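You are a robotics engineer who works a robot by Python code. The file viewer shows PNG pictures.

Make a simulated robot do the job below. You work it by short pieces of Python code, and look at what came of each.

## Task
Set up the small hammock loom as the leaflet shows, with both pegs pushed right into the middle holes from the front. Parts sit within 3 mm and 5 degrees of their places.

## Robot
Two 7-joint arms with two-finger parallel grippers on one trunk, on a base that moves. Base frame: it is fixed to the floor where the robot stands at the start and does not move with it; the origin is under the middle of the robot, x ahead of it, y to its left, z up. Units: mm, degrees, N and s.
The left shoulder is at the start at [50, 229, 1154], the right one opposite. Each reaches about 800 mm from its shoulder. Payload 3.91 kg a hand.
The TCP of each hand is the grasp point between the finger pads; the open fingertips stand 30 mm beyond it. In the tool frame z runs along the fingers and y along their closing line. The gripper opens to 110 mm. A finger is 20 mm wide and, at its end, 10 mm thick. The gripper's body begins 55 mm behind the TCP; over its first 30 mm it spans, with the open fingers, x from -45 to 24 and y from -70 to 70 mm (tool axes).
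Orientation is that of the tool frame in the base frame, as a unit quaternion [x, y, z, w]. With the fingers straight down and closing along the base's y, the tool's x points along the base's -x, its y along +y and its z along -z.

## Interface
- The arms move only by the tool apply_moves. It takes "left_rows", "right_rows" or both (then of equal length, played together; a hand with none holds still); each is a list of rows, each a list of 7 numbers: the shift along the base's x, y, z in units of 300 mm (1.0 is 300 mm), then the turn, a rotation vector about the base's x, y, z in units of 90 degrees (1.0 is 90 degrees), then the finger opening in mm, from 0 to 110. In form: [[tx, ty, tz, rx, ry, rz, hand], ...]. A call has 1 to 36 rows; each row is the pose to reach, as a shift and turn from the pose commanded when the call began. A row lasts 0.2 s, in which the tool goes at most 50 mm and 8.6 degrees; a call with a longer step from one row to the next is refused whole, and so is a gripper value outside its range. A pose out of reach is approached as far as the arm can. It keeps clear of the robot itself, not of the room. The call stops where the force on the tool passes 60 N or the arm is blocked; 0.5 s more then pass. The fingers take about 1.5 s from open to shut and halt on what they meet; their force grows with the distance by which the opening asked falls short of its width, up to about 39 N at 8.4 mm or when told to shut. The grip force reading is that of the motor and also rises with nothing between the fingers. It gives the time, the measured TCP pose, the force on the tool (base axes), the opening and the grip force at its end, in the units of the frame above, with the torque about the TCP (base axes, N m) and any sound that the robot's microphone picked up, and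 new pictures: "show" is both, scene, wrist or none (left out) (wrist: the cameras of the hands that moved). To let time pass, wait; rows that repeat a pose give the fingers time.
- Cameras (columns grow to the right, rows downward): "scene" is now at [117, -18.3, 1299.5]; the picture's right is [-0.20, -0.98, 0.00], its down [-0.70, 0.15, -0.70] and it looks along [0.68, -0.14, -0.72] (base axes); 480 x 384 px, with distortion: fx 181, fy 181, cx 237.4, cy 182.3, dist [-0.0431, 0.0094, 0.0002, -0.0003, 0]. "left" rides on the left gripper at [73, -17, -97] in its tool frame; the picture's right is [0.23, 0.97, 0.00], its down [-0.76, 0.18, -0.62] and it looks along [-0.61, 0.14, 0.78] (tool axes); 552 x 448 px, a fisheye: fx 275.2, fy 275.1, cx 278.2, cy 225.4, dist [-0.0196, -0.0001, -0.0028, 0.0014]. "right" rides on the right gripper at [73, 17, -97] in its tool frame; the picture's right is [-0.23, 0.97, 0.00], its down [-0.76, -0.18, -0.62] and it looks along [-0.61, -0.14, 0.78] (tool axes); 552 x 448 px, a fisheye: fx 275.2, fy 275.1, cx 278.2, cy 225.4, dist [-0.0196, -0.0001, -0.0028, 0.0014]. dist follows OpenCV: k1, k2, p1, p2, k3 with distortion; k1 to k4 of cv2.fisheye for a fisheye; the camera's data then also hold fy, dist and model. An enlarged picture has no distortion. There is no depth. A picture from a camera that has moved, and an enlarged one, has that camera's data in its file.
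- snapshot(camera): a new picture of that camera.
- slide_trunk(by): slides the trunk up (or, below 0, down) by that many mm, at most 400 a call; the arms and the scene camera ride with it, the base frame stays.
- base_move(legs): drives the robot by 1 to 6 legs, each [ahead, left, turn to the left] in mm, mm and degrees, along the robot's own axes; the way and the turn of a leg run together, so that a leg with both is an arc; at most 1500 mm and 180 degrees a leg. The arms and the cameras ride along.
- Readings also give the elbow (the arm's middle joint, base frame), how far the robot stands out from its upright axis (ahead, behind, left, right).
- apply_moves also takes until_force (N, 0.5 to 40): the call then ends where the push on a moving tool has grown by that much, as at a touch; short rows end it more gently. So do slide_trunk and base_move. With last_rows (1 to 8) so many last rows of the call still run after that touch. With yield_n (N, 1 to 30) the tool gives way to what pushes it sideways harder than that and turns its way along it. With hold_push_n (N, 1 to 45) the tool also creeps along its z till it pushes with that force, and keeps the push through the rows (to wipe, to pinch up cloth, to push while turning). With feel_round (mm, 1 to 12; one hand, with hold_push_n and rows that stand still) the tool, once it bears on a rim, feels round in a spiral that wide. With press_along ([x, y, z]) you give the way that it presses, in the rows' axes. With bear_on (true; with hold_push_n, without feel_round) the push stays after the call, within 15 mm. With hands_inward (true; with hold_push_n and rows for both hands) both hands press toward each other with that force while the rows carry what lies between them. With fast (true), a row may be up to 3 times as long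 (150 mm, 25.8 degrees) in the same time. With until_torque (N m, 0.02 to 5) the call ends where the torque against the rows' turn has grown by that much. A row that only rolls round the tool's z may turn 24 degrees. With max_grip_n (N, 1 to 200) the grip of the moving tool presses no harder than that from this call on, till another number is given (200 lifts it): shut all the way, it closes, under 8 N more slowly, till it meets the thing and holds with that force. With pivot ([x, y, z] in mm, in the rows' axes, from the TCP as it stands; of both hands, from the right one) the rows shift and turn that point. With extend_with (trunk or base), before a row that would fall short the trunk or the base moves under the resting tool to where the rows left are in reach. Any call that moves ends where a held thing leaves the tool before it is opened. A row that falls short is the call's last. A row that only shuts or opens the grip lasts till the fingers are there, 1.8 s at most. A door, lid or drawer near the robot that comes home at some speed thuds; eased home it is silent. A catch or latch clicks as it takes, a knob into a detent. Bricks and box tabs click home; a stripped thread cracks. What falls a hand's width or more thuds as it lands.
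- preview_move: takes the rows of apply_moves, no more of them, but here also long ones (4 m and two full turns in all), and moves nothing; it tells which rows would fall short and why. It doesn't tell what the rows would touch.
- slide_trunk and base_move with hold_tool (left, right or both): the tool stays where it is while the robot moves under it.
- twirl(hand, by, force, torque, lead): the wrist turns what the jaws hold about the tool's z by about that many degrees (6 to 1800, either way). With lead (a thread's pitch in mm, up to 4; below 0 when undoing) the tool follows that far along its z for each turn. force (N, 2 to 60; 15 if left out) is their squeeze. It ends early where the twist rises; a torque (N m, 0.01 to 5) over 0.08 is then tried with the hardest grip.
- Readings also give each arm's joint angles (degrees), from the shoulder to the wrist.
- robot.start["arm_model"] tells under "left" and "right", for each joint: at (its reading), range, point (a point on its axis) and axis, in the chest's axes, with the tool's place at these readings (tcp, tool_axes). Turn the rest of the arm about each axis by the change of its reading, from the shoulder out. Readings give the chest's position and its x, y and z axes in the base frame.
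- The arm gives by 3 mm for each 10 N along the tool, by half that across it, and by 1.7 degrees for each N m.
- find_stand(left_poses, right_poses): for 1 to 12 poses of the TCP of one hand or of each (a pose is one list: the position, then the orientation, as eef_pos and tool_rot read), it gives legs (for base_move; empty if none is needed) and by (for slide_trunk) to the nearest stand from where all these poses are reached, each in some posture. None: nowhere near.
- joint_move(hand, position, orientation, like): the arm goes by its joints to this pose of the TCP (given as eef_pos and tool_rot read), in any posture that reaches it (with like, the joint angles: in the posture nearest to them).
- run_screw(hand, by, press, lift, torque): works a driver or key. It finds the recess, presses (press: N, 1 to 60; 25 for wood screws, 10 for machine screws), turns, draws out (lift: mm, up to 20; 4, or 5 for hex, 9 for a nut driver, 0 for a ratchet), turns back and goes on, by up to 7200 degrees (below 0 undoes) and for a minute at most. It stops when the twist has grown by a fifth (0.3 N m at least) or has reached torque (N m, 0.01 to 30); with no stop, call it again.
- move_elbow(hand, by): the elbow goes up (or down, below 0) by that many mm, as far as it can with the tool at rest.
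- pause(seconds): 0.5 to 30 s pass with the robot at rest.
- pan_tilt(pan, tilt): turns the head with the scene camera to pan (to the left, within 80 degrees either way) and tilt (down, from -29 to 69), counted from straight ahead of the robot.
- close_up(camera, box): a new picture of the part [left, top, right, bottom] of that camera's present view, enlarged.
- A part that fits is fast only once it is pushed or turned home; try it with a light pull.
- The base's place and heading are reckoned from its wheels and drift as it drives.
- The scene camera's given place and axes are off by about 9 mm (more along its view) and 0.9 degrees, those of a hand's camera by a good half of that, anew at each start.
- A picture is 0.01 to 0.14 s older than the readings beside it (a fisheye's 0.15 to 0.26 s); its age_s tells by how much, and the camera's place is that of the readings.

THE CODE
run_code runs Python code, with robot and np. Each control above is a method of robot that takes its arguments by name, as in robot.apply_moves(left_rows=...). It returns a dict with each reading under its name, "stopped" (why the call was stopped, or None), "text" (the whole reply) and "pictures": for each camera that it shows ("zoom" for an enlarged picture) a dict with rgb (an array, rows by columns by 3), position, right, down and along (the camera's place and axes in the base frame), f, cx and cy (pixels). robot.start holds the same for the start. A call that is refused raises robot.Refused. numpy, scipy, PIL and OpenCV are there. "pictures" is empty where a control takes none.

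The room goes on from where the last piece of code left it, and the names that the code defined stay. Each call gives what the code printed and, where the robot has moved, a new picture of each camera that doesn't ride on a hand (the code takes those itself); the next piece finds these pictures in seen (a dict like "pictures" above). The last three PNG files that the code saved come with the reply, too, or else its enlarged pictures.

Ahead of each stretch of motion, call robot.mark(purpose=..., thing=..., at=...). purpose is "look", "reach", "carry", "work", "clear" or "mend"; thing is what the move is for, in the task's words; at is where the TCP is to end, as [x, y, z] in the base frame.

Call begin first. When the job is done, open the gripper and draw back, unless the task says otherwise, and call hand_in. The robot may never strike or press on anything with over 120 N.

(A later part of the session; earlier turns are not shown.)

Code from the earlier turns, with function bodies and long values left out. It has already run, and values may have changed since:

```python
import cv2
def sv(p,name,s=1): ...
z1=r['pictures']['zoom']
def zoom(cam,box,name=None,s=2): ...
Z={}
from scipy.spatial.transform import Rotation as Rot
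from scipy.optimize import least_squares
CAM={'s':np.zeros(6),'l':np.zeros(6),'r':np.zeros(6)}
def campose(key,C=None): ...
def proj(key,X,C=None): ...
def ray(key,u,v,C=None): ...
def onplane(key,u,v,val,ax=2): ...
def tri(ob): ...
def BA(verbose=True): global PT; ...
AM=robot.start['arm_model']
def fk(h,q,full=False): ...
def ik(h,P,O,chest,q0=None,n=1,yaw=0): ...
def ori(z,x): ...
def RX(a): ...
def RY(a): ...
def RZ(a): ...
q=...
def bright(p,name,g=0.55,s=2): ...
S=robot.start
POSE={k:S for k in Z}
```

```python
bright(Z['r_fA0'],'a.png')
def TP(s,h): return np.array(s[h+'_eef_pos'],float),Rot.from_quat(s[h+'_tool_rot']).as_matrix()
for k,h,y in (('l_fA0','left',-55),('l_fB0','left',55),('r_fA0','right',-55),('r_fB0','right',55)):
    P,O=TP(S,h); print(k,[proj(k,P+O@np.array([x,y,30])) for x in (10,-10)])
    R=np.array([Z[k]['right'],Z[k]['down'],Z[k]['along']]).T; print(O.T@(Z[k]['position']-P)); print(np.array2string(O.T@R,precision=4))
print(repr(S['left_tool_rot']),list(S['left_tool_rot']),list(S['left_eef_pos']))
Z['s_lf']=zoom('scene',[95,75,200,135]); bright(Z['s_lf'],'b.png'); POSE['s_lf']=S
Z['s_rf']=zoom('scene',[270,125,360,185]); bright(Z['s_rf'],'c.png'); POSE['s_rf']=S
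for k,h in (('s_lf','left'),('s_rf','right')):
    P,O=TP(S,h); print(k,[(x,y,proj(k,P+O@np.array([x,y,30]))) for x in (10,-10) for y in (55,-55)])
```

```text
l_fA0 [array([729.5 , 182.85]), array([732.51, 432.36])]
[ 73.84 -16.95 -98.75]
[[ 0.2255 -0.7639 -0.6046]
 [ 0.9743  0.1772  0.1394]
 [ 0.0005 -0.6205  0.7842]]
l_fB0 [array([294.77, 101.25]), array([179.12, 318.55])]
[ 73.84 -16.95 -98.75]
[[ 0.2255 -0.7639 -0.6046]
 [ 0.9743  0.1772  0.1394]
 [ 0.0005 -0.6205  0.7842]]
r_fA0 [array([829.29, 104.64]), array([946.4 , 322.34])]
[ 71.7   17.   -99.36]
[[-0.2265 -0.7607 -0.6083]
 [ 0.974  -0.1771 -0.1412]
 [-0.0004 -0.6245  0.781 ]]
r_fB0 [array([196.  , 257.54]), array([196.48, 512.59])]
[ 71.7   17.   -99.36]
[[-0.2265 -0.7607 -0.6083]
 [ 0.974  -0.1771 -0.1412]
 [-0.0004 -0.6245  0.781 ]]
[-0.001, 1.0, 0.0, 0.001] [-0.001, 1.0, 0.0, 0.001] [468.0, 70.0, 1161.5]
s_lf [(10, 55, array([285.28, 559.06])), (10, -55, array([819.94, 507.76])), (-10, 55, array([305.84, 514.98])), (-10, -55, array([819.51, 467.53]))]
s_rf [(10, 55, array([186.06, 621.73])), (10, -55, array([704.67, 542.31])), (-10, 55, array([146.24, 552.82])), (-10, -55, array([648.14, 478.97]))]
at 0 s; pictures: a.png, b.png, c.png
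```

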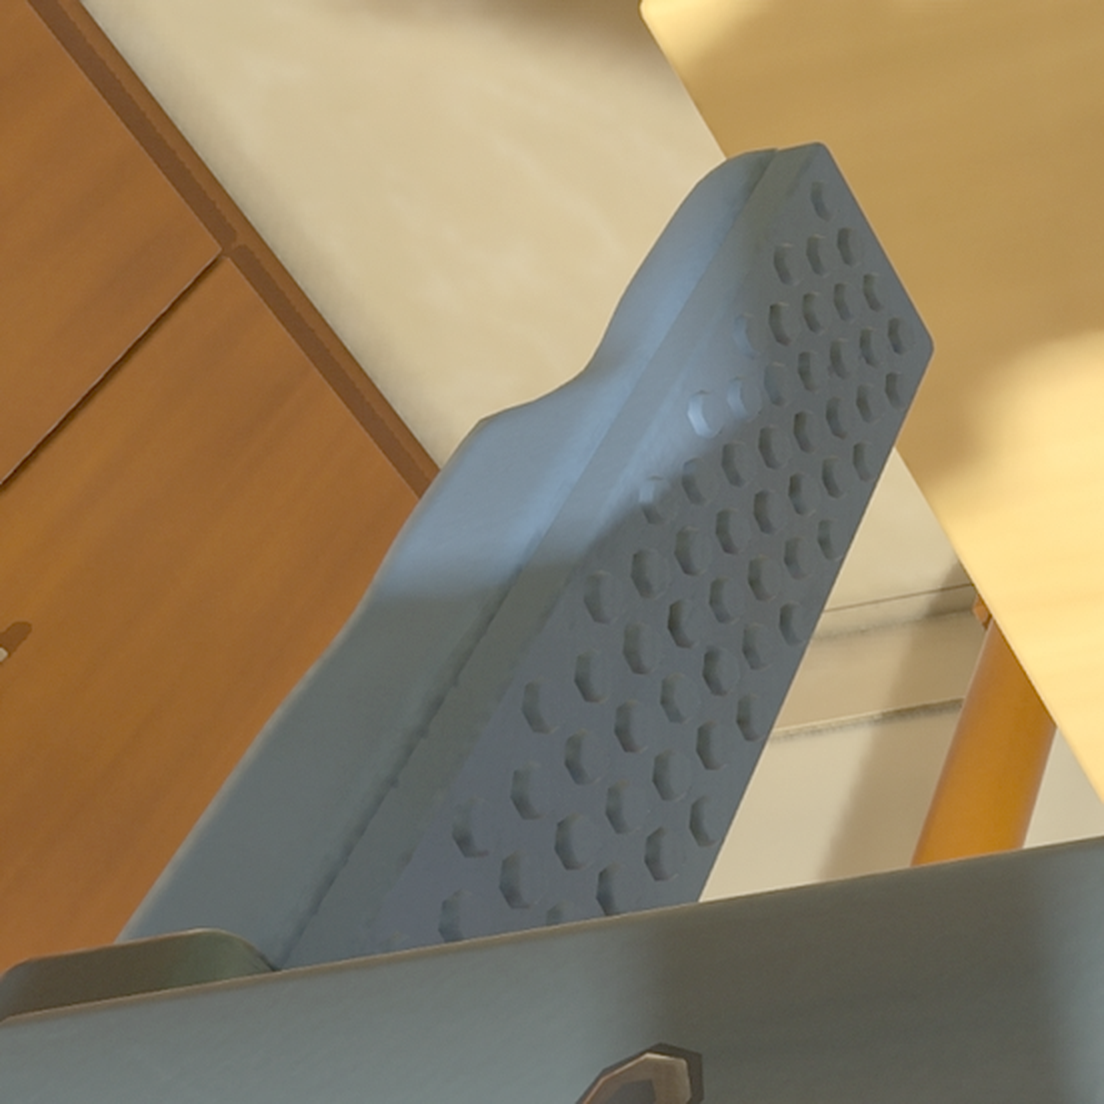

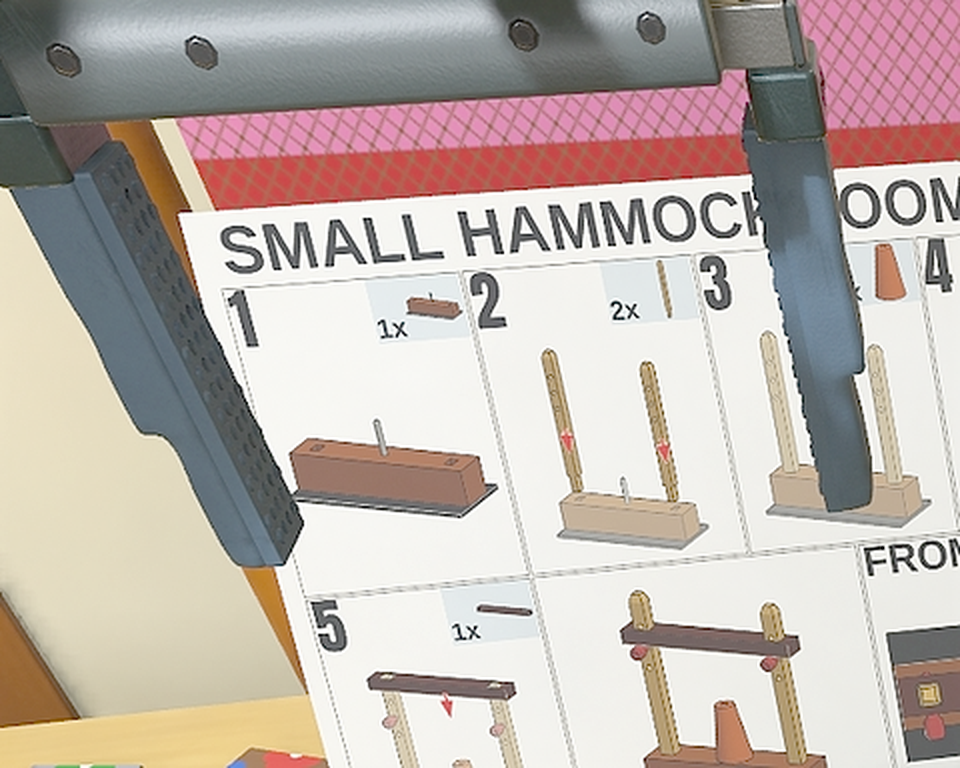

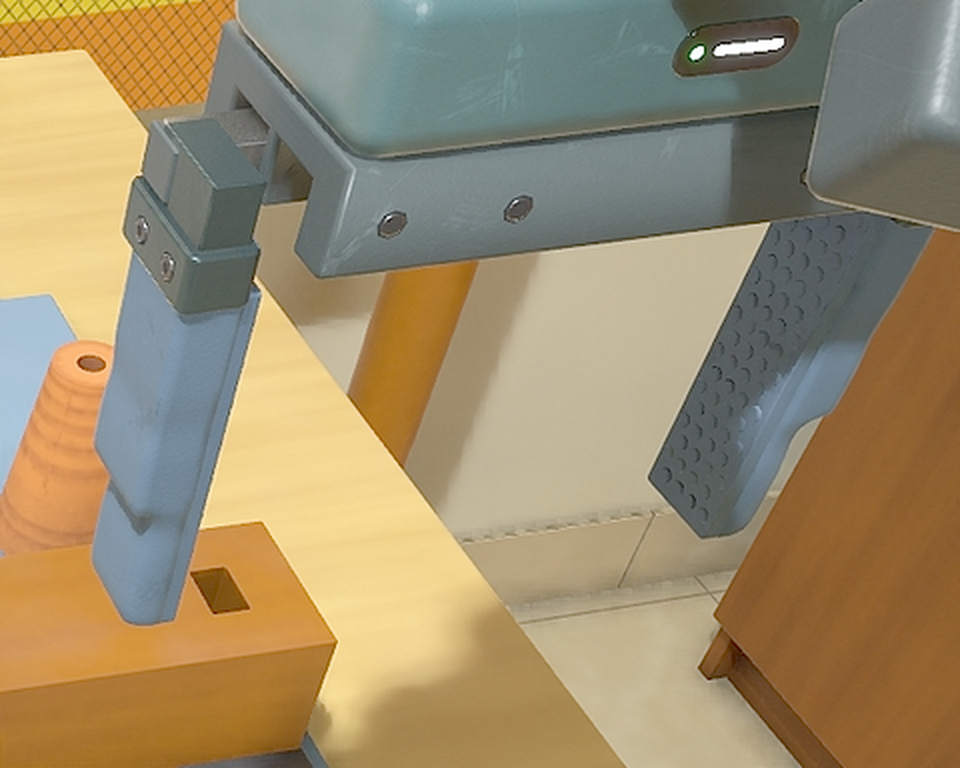

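```python
NOM={'l':(np.array([73,-17,-97.]),),'r':(np.array([73,17,-97.]),)}
def nomR(c):
    s=1 if c=='l' else -1
    R=np.array([[s*.2268,-.762,-.6067],[.974,s*.1774,s*.1413],[0,-.6229,.7823]]); U,_,V=np.linalg.svd(R); return U@V
def toolfromcam(key):
    c=key[0]; o,R=campose(key,{c:np.zeros(6)}); O=R@nomR(c).T; return o-O@NOM[c][0],O
FO=[('l_fA0',1,-55,733,233),('l_fA0',-1,-55,735,472),('l_fB0',1,55,286,146),('l_fB0',-1,55,176,350),('r_fA0',1,-55,823,141),('r_fA0',-1,-55,935,349),('r_fB0',1,55,185,294),('r_fB0',-1,55,187,535)]
FS=[('s_lf','l_fA0',1,55,282,567),('s_lf','l_fA0',-1,55,304,523),('s_lf','l_fA0',1,-55,824,513),('s_rf','r_fA0',1,55,176,620),('s_rf','r_fA0',1,-55,701,540),('s_rf','r_fA0',-1,-55,648,480)]
FW,FT=9.6,29.7
def fing(C,D):
    r=[]
    for k,x,y,u,v in FO:
        P,O=toolfromcam(k); r+=list((proj(k,P+O@[x*FW,y,FT],C)-[u,v])/5)
    for k,kk,x,y,u,v in FS:
        P,O=toolfromcam(kk); r+=list((proj(k,P+O@[x*FW,y,FT],C)-[u,v])/4)
    return np.array(r)
EXTRA=[fing]; BA(False); print(fing(CAM,PT))
for n in ('B_fl','B_br','ML_fl','ML_br','MR_fl','MR_br','pin','cone','pegL','pegR','P1_sf','P1_sb','P1_h1','P1_h2','P1_h3','P2_sf','K0_fl'): print(n,PT[n])
def show(h,lst,chest,yaw=0,q=None):
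    for nm,P,OO in lst:
        e,q,el=ik(h,P,OO,np.array(chest),q,yaw=yaw)[0]; print('   ',h,nm,P,round(e,1),q.round(0),'el',el.round(0),'wr',(np.array(P)-190*OO[:,2]).round(0))
D0=ori([0,0,-1],[-1,0,0]); DL=ori([0,0,-1],[0,-1,0]); DR=ori([0,0,-1],[0,1,0])
for chest in ([150,-100,1154],):
    show('right',[('cone',[610,-282,875],RY(-35)@D0),('conehi',[510,-191,1000],RY(-35)@D0),('conepl',[510,-191,935],RY(-35)@D0)],chest)
    show('left',[('bar',[620,20,835],DL),('barhi',[522,-191,1140],DL),('barpl',[522,-191,1055],DL)],chest)
    show('left',[('bar',[620,20,835],RX(-20)@DL),('barhi',[522,-191,1140],RX(-20)@DL),('barpl',[522,-191,1055],RX(-20)@DL)],chest)
    for b in (45,60):
      for roll in (0,-45,-90):
        # insertion: tool z swung b from +x toward -y, then rolled about x
        Oi=RX(-roll)@ori([np.cos(np.radians(b)),-np.sin(np.radians(b)),0],[1,0,0]); print(b,roll,Oi[:,2])
        for cs in (1,-1):
            Oc=Oi@np.diag([cs,cs,1]); Op=RZ(-45)@RY(-b)@D0@np.diag([cs,cs,1])
            show('left',[('pick',[510,70,865],Op),('insR',[480,-284,1023],Oc),('insL',[480,-80,1023],Oc)],chest)
```

```text
{'s': array([ 2.  ,  4.28,  0.34, -0.27, -0.15, -0.03]), 'l': array([ 0.15, -3.3 , -3.49, -0.4 ,  0.12,  0.11]), 'r': array([ 1.11,  3.2 , -2.48,  0.27,  0.55,  0.06])} 
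sd [1.07 1.26 0.49 0.19 0.12 0.07 0.4  0.53 0.44 0.18 0.12 0.07 0.33 0.55 0.44 0.19 0.1  0.08] cost 43.80843799719429 324
[ 0.47 -0.72  0.48 -1.82 -0.06  0.42 -0.27  0.18  0.56 -0.72  0.49 -1.   -0.4   0.77 -0.65  0.75 -0.07 -1.07 -0.48 -0.72 -1.42 -0.45  1.62 -0.73  0.41 -0.41
  0.14 -0.7 ]
B_fl [489.83 -61.26 868.7 ]
B_br [ 547.15 -318.94  868.73]
ML_fl [509.06 -82.52 868.75]
ML_br [530.22 -95.76 868.72]
MR_fl [ 507.05 -283.88  868.78]
MR_br [ 527.89 -297.34  868.69]
pin [ 518.66 -189.74  919.21]
cone [ 617.03 -279.42  890.55]
pegL [512.03 122.13 871.32]
pegR [511.54  61.71 871.23]
P1_sf [671.1  119.64 837.08]
P1_sb [691.9  119.88 837.06]
P1_h1 [671.38 -10.31 826.51]
P1_h2 [671.   -40.45 826.51]
P1_h3 [670.63 -70.8  826.52]
P2_sf [727.18 121.41 837.08]
K0_fl [497.07 146.74 809.02]
    right cone [610, -282, 875] 0.0 [  74.   51.  -98.  122. -145.   72.  -97.] el [ 401. -558. 1095.] wr [ 501. -282. 1031.]
    right conehi [510, -191, 1000] 0.0 [ 109.   31. -107.  141. -118.   85.  -67.] el [ 461. -473. 1240.] wr [ 401. -191. 1156.]
    right conepl [510, -191, 935] 0.0 [ 101.   29. -115.  139. -132.   84.  -63.] el [ 478. -461. 1197.] wr [ 401. -191. 1091.]
    left bar [620, 20, 835] 0.0 [  80.   31. -100.   92.  -99.   76.  -27.] el [ 472.  270. 1102.] wr [ 620.   20. 1025.]
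    left barhi [522, -191, 1140] 0.0 [124.  -1. -96.  82. -55.  89.  -9.] el [ 458.  103. 1325.] wr [ 522. -191. 1330.]
    left barpl [522, -191, 1055] 0.0 [114.  -1. -98.  89. -66.  83.  -4.] el [ 485.  106. 1276.] wr [ 522. -191. 1245.]
    left bar [620, 20, 835] 0.0 [ 69.  40. -86.  94. -94.  65. -39.] el [ 433.  315. 1065.] wr [ 620.   85. 1014.]
    left barhi [522, -191, 1140] 0.0 [115.  11. -88.  95. -63.  74.  -5.] el [ 478.  170. 1287.] wr [ 522. -126. 1319.]
    left barpl [522, -191, 1055] 0.0 [105.  12. -91. 101. -75.  70.  -1.] el [ 498.  174. 1231.] wr [ 522. -126. 1234.]
45 0 [ 0.71 -0.71  0.  ]
    left pick [510, 70, 865] 0.0 [  42.   73.  -77.  136. -147.   36. -146.] el [ 276.  420. 1077.] wr [415. 165. 999.]
    left insR [480, -284, 1023] 37.1 [ 124.  -23. -121.  122. -164.   84. -128.] el [ 437.   -8. 1301.] wr [ 346. -150. 1023.]
    left insL [480, -80, 1023] 72.5 [ 129.  -23. -140.  144. -164.  106. -103.] el [ 427.   -4. 1320.] wr [ 346.   54. 1023.]
    left pick [510, 70, 865] 0.0 [  36.   73.  -70.  136. -146.   37.   31.] el [ 270.  419. 1069.] wr [415. 165. 999.]
    left insR [480, -284, 1023] 22.1 [ -22.  -23.  -46.  119. -164.   30. -135.] el [107.  -5. 890.] wr [ 346. -150. 1023.]
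    left insL [480, -80, 1023] 14.3 [ -24.   -6.  -19.  144. -137.   47. -136.] el [ 94.  90. 865.] wr [ 346.   54. 1023.]
45 -45 [ 0.71 -0.5  -0.5 ]
    left pick [510, 70, 865] 0.0 [  42.   73.  -77.  136. -147.   36. -146.] el [ 276.  420. 1077.] wr [415. 165. 999.]
    left insR [480, -284, 1023] 0.0 [ 133.  -21. -115.  117. -137.   61. -172.] el [ 414.    2. 1340.] wr [ 346. -189. 1118.]
    left insL [480, -80, 1023] 36.0 [ 145.   -1. -139.  144. -164.   51. -153.] el [ 388.  110. 1400.] wr [ 346.   15. 1118.]
    left pick [510, 70, 865] 0.0 [  36.   73.  -70.  136. -146.   37.   31.] el [ 270.  419. 1069.] wr [415. 165. 999.]
    left insR [480, -284, 1023] 0.0 [ 104.  -11. -104.  117. -146.   80.  -17.] el [ 494.   52. 1220.] wr [ 346. -189. 1118.]
    left insL [480, -80, 1023] 36.0 [ 144.    1. -138.  144. -163.   52.   24.] el [ 395.  120. 1395.] wr [ 346.   15. 1118.]
45 -90 [ 0.71 -0.   -0.71]
    left pick [510, 70, 865] 0.0 [  42.   73.  -77.  136. -147.   36. -146.] el [ 276.  420. 1077.] wr [415. 165. 999.]
    left insR [480, -284, 1023] 112.8 [ 164.  -23. -125.  123. -139.   21. -172.] el [ 286.   -7. 1420.] wr [ 346. -284. 1157.]
    left insL [480, -80, 1023] 34.4 [ 170.  -23. -134.  144. -139.   31. -172.] el [ 262.   -5. 1427.] wr [ 346.  -80. 1157.]
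    left pick [510, 70, 865] 0.0 [  36.   73.  -70.  136. -146.   37.   31.] el [ 270.  419. 1069.] wr [415. 165. 999.]
    left insR [480, -284, 1023] 2.1 [  92.  -23.  -90.   97. -130.  109.  -68.] el [ 477.  -11. 1161.] wr [ 346. -284. 1157.]
    left insL [480, -80, 1023] 0.0 [ 124.    6. -109.  138. -113.   85.  -45.] el [ 462.  145. 1320.] wr [ 346.  -80. 1157.]
60 0 [ 0.5  -0.87  0.  ]
    left pick [510, 70, 865] 0.0 [  -3.   69.  -36.  133. -155.   21. -155.] el [ 209.  413. 1030.] wr [394. 186. 960.]
    left insR [480, -284, 1023] 78.6 [ 100.    2. -104.  122. -164.   59. -172.] el [ 506.  118. 1205.] wr [ 385. -119. 1023.]
    left insL [480, -80, 1023] 101.5 [ 113.   45. -117.  144. -164.   32. -172.] el [ 415.  338. 1237.] wr [ 385.   85. 1023.]
    left pick [510, 70, 865] 0.0 [  40.   76.  -85.  133.  -11.  -19. -110.] el [ 261.  426. 1084.] wr [394. 186. 960.]
    left insR [480, -284, 1023] 0.0 [  92.    1. -119.  121.  -27.  -65. -152.] el [ 510.  119. 1156.] wr [ 385. -119. 1023.]
    left insL [480, -80, 1023] 0.0 [  80.   55. -116.  143.  -53.  -37. -155.] el [ 388.  372. 1110.] wr [ 385.   85. 1023.]
60 -45 [ 0.5  -0.61 -0.61]
    left pick [510, 70, 865] 0.0 [  -3.   69.  -36.  133. -155.   21. -155.] el [ 209.  413. 1030.] wr [394. 186. 960.]
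    left insR [480, -284, 1023] 0.0 [ 137.  -15. -120.  118. -142.   38. -170.] el [ 409.   32. 1363.] wr [ 385. -168. 1139.]
    left insL [480, -80, 1023] 17.7 [ 142.   19. -139.  144. -164.   31. -172.] el [ 395.  219. 1379.] wr [ 385.   36. 1139.]
    left pick [510, 70, 865] 0.0 [  40.   76.  -85.  133.  -11.  -19. -110.] el [ 261.  426. 1084.] wr [394. 186. 960.]
    left insR [480, -284, 1023] 0.0 [ 140.  -17. -121.  118.   36.  -35. -165.] el [ 395.   23. 1371.] wr [ 385. -168. 1139.]
    left insL [480, -80, 1023] 16.2 [ 146.   14. -145.  144.   -1.  -30. -154.] el [ 384.  193. 1396.] wr [ 385.   36. 1139.]
60 -90 [ 0.5  -0.   -0.87]
    left pick [510, 70, 865] 0.0 [  -3.   69.  -36.  133. -155.   21. -155.] el [ 209.  413. 1030.] wr [394. 186. 960.]
    left insR [480, -284, 1023] 105.0 [ 164.  -23. -130.  118. -140.    3. -172.] el [ 289.   -6. 1419.] wr [ 385. -284. 1188.]
    left insL [480, -80, 1023] 37.0 [ 170.  -22. -143.  136. -147.    5. -172.] el [ 265.    3. 1431.] wr [ 385.  -80. 1188.]
    left pick [510, 70, 865] 0.0 [  40.   76.  -85.  133.  -11.  -19. -110.] el [ 261.  426. 1084.] wr [394. 186. 960.]
    left insR [480, -284, 1023] 0.0 [114. -21. -98.  92. -96.  85. -66.] el [ 459.   -3. 1264.] wr [ 385. -284. 1188.]
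    left insL [480, -80, 1023] 0.0 [ 120.   14. -104.  133. -100.   79.  -60.] el [ 467.  186. 1302.] wr [ 385.  -80. 1188.]
at 0 s; pictures: none, as the robot has not moved
```

```python
Z['s_room']=zoom('scene',[300,80,480,320],'a.png')
from scipy.ndimage import gaussian_filter1d
def dense(P0,O0,g0,wps,rnd=25):
    pts=[np.r_[0,0,0,0,0,0,g0]]+[np.r_[np.array(P)-P0,Rot.from_matrix(O@O0.T).as_rotvec(degrees=True),g] for P,O,g in wps]
    pts=np.array(pts); d=np.diff(pts,axis=0)
    L=np.maximum(np.maximum(np.linalg.norm(d[:,:3],axis=1),np.linalg.norm(d[:,3:6],axis=1)*5.8),.5)
    s=np.r_[0,np.cumsum(L)]; n=max(int(s[-1]),20); ss=np.linspace(0,s[-1],n)
    X=np.stack([np.interp(ss,s,pts[:,i]) for i in range(7)],1)
    if len(wps)>1 and rnd:
        E=np.r_[2*X[0]-X[:0:-1],X,2*X[-1]-X[-2::-1]]; X=gaussian_filter1d(E,rnd*n/s[-1],axis=0,truncate=2.5)[n-1:2*n-1]
    return X,s[-1]
def prof(n):
    v=np.minimum(np.minimum(np.arange(1,n+1)/3.,np.arange(n,0,-1)/4.),1); return np.cumsum(v)/v.sum(),v.max()/v.sum()
def mkrows(hands,step=42,rnd=25,nmin=2):
    Dn={h:dense(*TP(S,h),G[h],w,rnd) for h,w in hands.items()}; L=max(d[1] for d in Dn.values()); n=nmin
    while prof(n)[1]*L>step and n<36: n+=1
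    u=prof(n)[0]; out={}
    for h,(X,_) in Dn.items():
        Y=np.stack([np.interp(u,np.linspace(0,1,len(X)),X[:,i]) for i in range(7)],1)
        Y[:,:3]/=300; Y[:,3:6]/=90; Y[:,6]=np.clip(Y[:,6],0,110); out[h+'_rows']=Y.tolist()
    return out
G={'left':110,'right':110}
def rep(r,hs=('left','right')):
    global S
    S={**S,**{k:v for k,v in r.items()}}
    print('t',r.get('time_s'),'stopped',r['stopped'])
    for h in hs: print(h,S[h+'_eef_pos'],'F',S[h+'_wrist_force'],'M',S[h+'_moment'],'w',S[h+'_width'],S[h+'_finger_force'],'q',S[h+'_joint angles'],'el',S[h+'_elbow'])
    known=set(robot.start.keys())
    for l in r['text'].split('\n'):
        if l.split(':')[0] not in known: print('  >>',l)
    print('chest',S['chest position'])
def go(hands,step=42,rnd=25,preview=False,nmin=2,**kw):
    rows=mkrows(hands,step,rnd,nmin)
    if preview: print(len(list(rows.values())[0]),'rows',robot.preview_move(**rows)['text']); return
    r=robot.apply_moves(**rows,**kw)
    for h,w in hands.items(): G[h]=w[-1][2]
    rep(r,hands.keys())
    for h,w in hands.items():
        P,O=TP(S,h); print(' err',h,P-w[-1][0],Rot.from_matrix(O@w[-1][1].T).as_rotvec(degrees=True))
    return r
def ZZ(key,box,name=None,g=None):
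    cam={'s':'scene','l':'left','r':'right'}[key[0]]; Z[key]=zoom(cam,[int(round(b)) for b in box]); POSE[key]=S
    if name:
        if g: bright(Z[key],name,g)
        else: sv(Z[key],name,2)
def rawpix(cam,X):
    p=robot.snapshot(camera=cam)['pictures'][cam]; k=cam[0]+'_tmp'; Z[k]=p; o,R=campose(k); q=(np.atleast_2d(np.array(X,float))-o)@R
    K=np.array([[p['f'],0,p['cx']],[0,p['fy'],p['cy']],[0,0,1]])
    if cam=='scene': return cv2.projectPoints(q,np.zeros(3),np.zeros(3),K,np.array(p['dist'],float))[0].reshape(-1,2)
    return cv2.fisheye.projectPoints(q.reshape(-1,1,3),np.zeros(3),np.zeros(3),K,np.array(p['dist'],float))[0].reshape(-1,2)
def look(key,X,pad=15,name=None,g=None):
    cam={'s':'scene','l':'left','r':'right'}[key[0]]; uv=rawpix(cam,X); W,H=(480,384) if cam=='scene' else (552,448)
    a=np.clip(uv.min(0)-pad,0,[W-10,H-10]); b=np.clip(uv.max(0)+pad,10,[W,H]); ZZ(key,[*a,*b],name,g); print(key,'box',a.round(),b.round(),'f',Z[key]['f'])
p=robot.start['pictures']['scene']; Z['s_0']=p
print(onplane('s_0',336*2,180*2,0),onplane('s_0',440*2,283*2,0),onplane('s_0',480*2,187*2,850))
```

```text
[ 1172.04 -1247.53     0.  ] [  187.9  -1370.03     0.  ] [ 350.88 -893.62  850.  ]
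at 0 s; pictures: a.png
```

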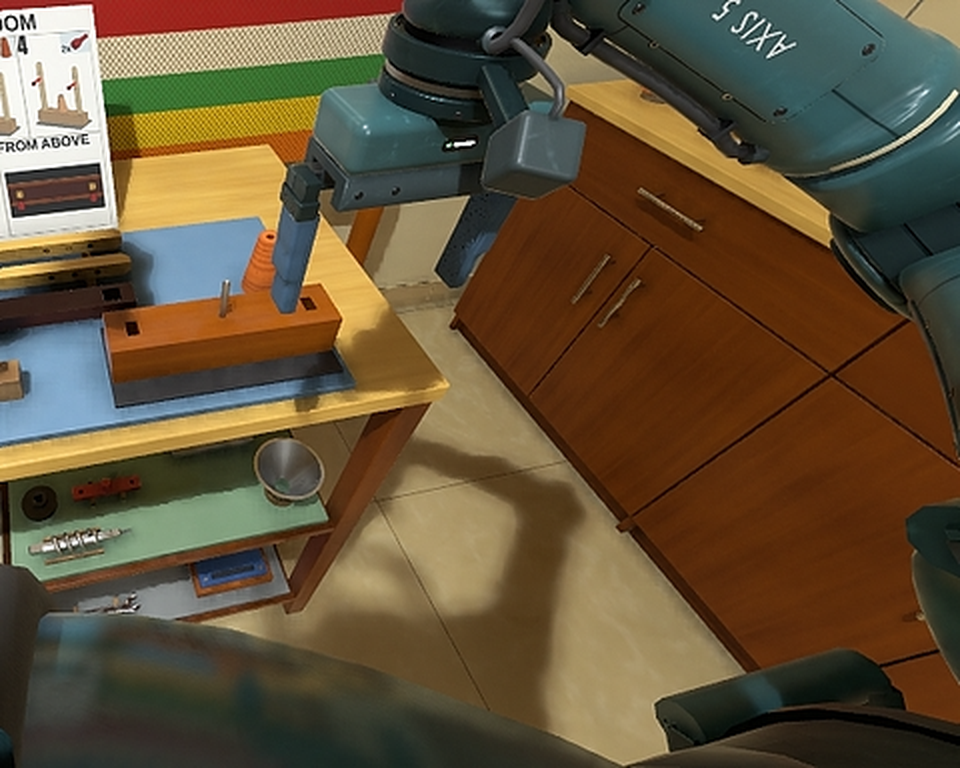

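```python
robot.mark(purpose='reach',thing='loom posts',at=[613,-35,1161])
r=robot.base_move(legs=[[145,-105,0]]); rep(r); print(r['robot x, y, heading'],r['stands out'])
look('l_base1',[PT['B_fl'],PT['B_fr'],PT['B_br'],PT['B_bl'],PT['cone']],10,'a.png')
look('s_base3',[PT['B_fl'],PT['B_fr'],PT['B_br'],PT['B_bl'],PT['cone']],6,'b.png')
look('r_base1',[PT['B_fl'],PT['B_fr'],PT['B_br'],PT['B_bl'],PT['cone']],10,'c.png')
for k,h in (('l_base1','left'),('r_base1','right')): print(toolfromcam(k)[0]-TP(S,h)[0])
```

```text
t 5.8 stopped stopped in leg 1: the robot was blocked (the scanner: something stands in the base's way); the commanded pose is now the measured one
left [594.1, -22.4, 1163.5] F [-0.1, 0.8, 0.3] M [-0.01, 0.0, 0.02] w 109.9 0.0 q [112.0, 20.6, -85.1, 81.2, -71.0, 105.2, -116.0] el [452.9, 225.0, 1267.6]
right [479.8, -313.4, 1075.4] F [-0.6, -0.6, -1.1] M [0.03, 0.03, 0.0] w 109.8 0.0 q [81.1, 53.8, -55.9, 123.7, -78.9, 115.2, -109.2] el [371.9, -559.1, 1135.8]
  >> stops so far: 1
  >> stopped in leg 1: the robot was blocked (the scanner: something stands in the base's way); the commanded pose is now the measured one
chest [126.4, -92.0, 1155.0]
[127.7, -89.5, 0.2] [513.0, 295.0, 383.0, 538.0]
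l_base1 box [85.  3.] [276. 103.] f 432.6
s_base3 box [192. 174.] [298. 237.] f 813.2
r_base1 box [262.  84.] [477. 219.] f 503.9
[-0.41  1.2   0.12]
[-0.41  0.22  1.16]
at 6 s; pictures: scene, a.png, b.png, c.png
```

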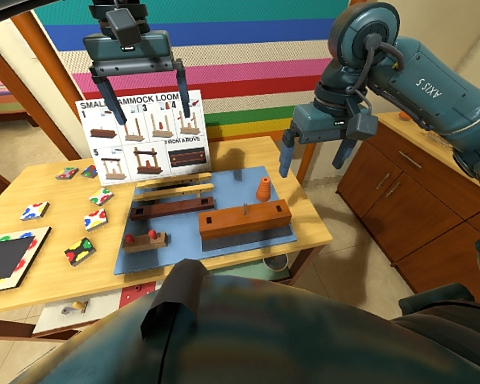

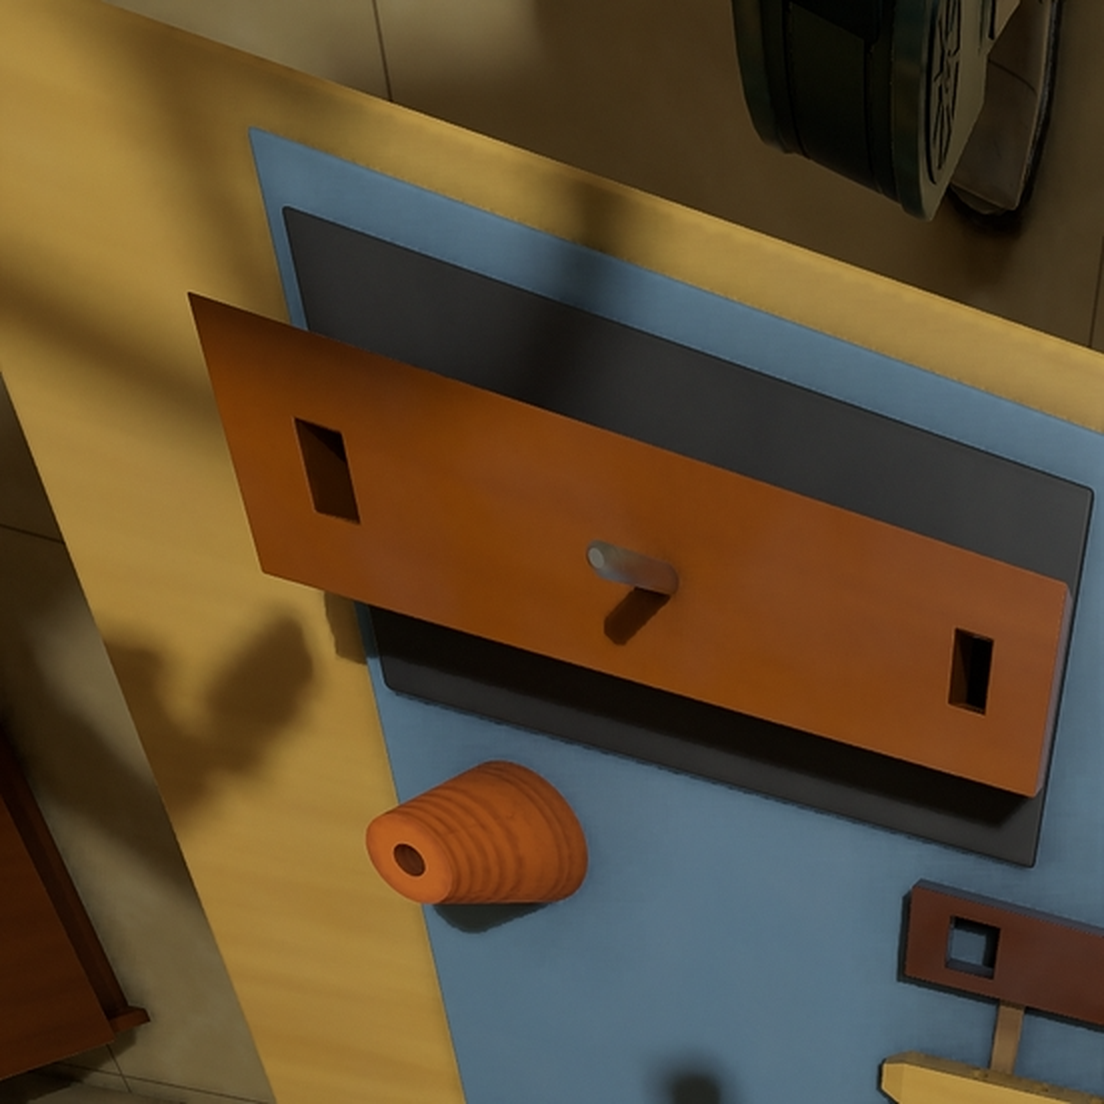

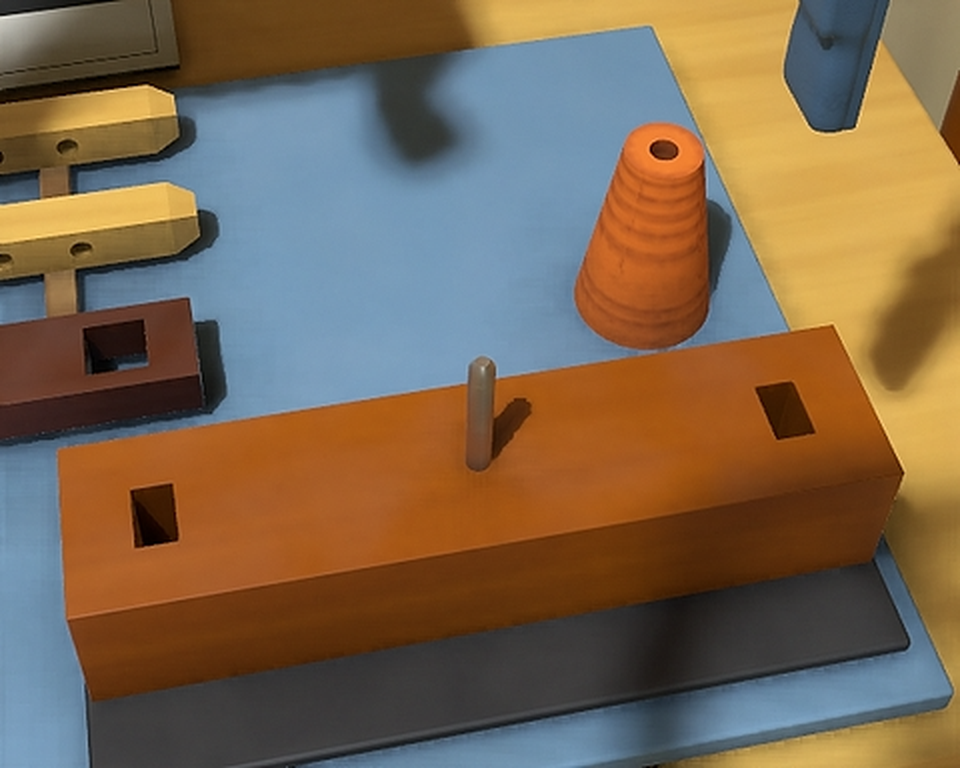

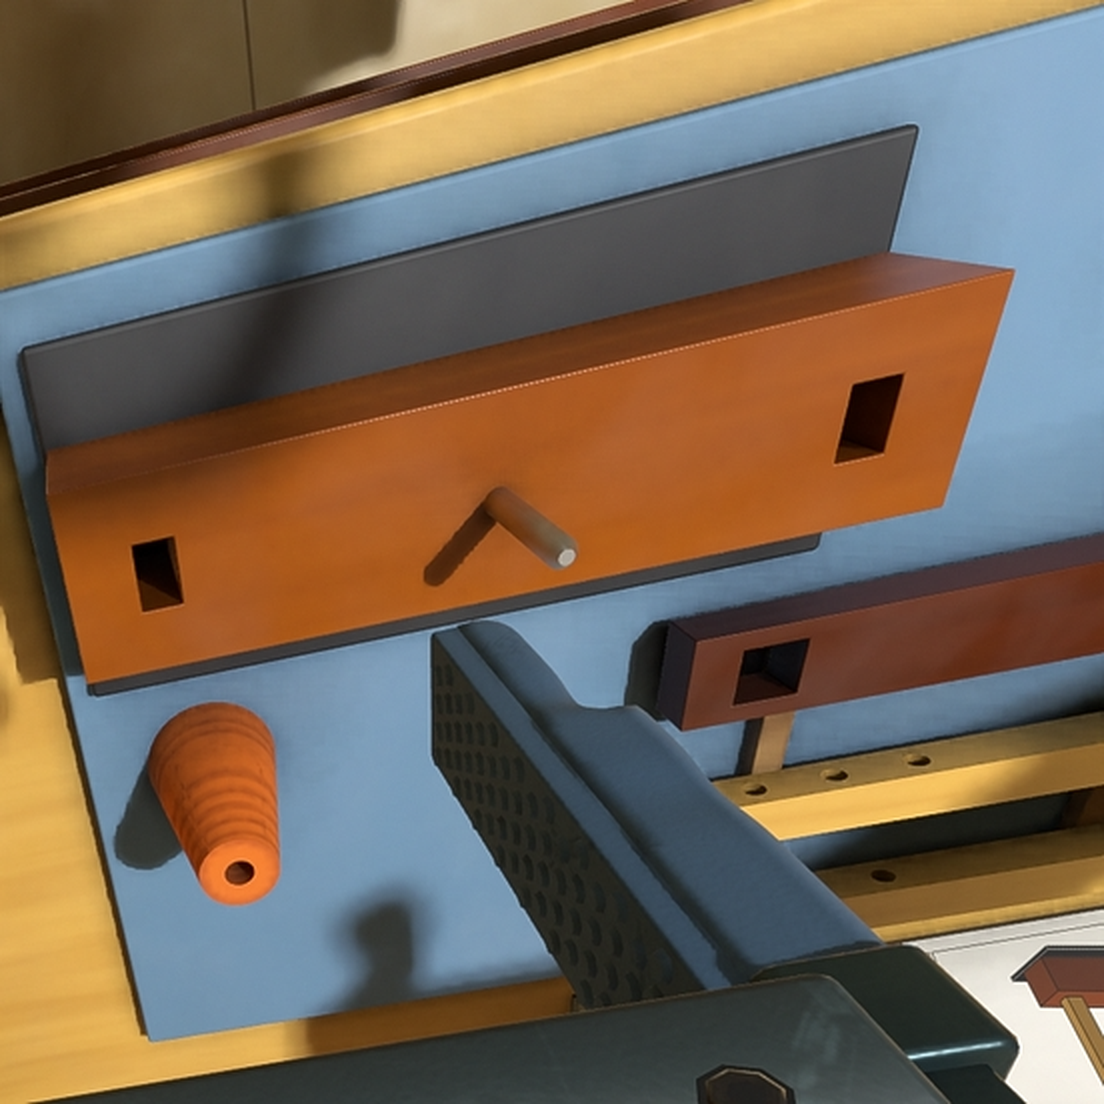

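```python
STAND={k:0 for k in Z}
for k in ('l_base1','s_base3','r_base1'): STAND[k]=1
look('l_posts1',[[598,-115,835],[750,-115,835],[598,155,835],[750,155,835]],6,'a.png',.7)
look('s_posts1',[[598,-115,815],[750,-115,835],[598,155,815],[750,155,835]],3,'b.png',.7)
look('l_pegs1',[PT['K_fl'],PT['K_br'],PT['K_fr'],PT['K_bl']],10,'c.png')
```

```text
l_posts1 box [199.  76.] [386. 202.] f 687.6
s_posts1 box [127. 169.] [220. 224.] f 915.9
l_pegs1 box [316.  31.] [407.  93.] f 1123.8
at 6 s; pictures: a.png, b.png, c.png
```

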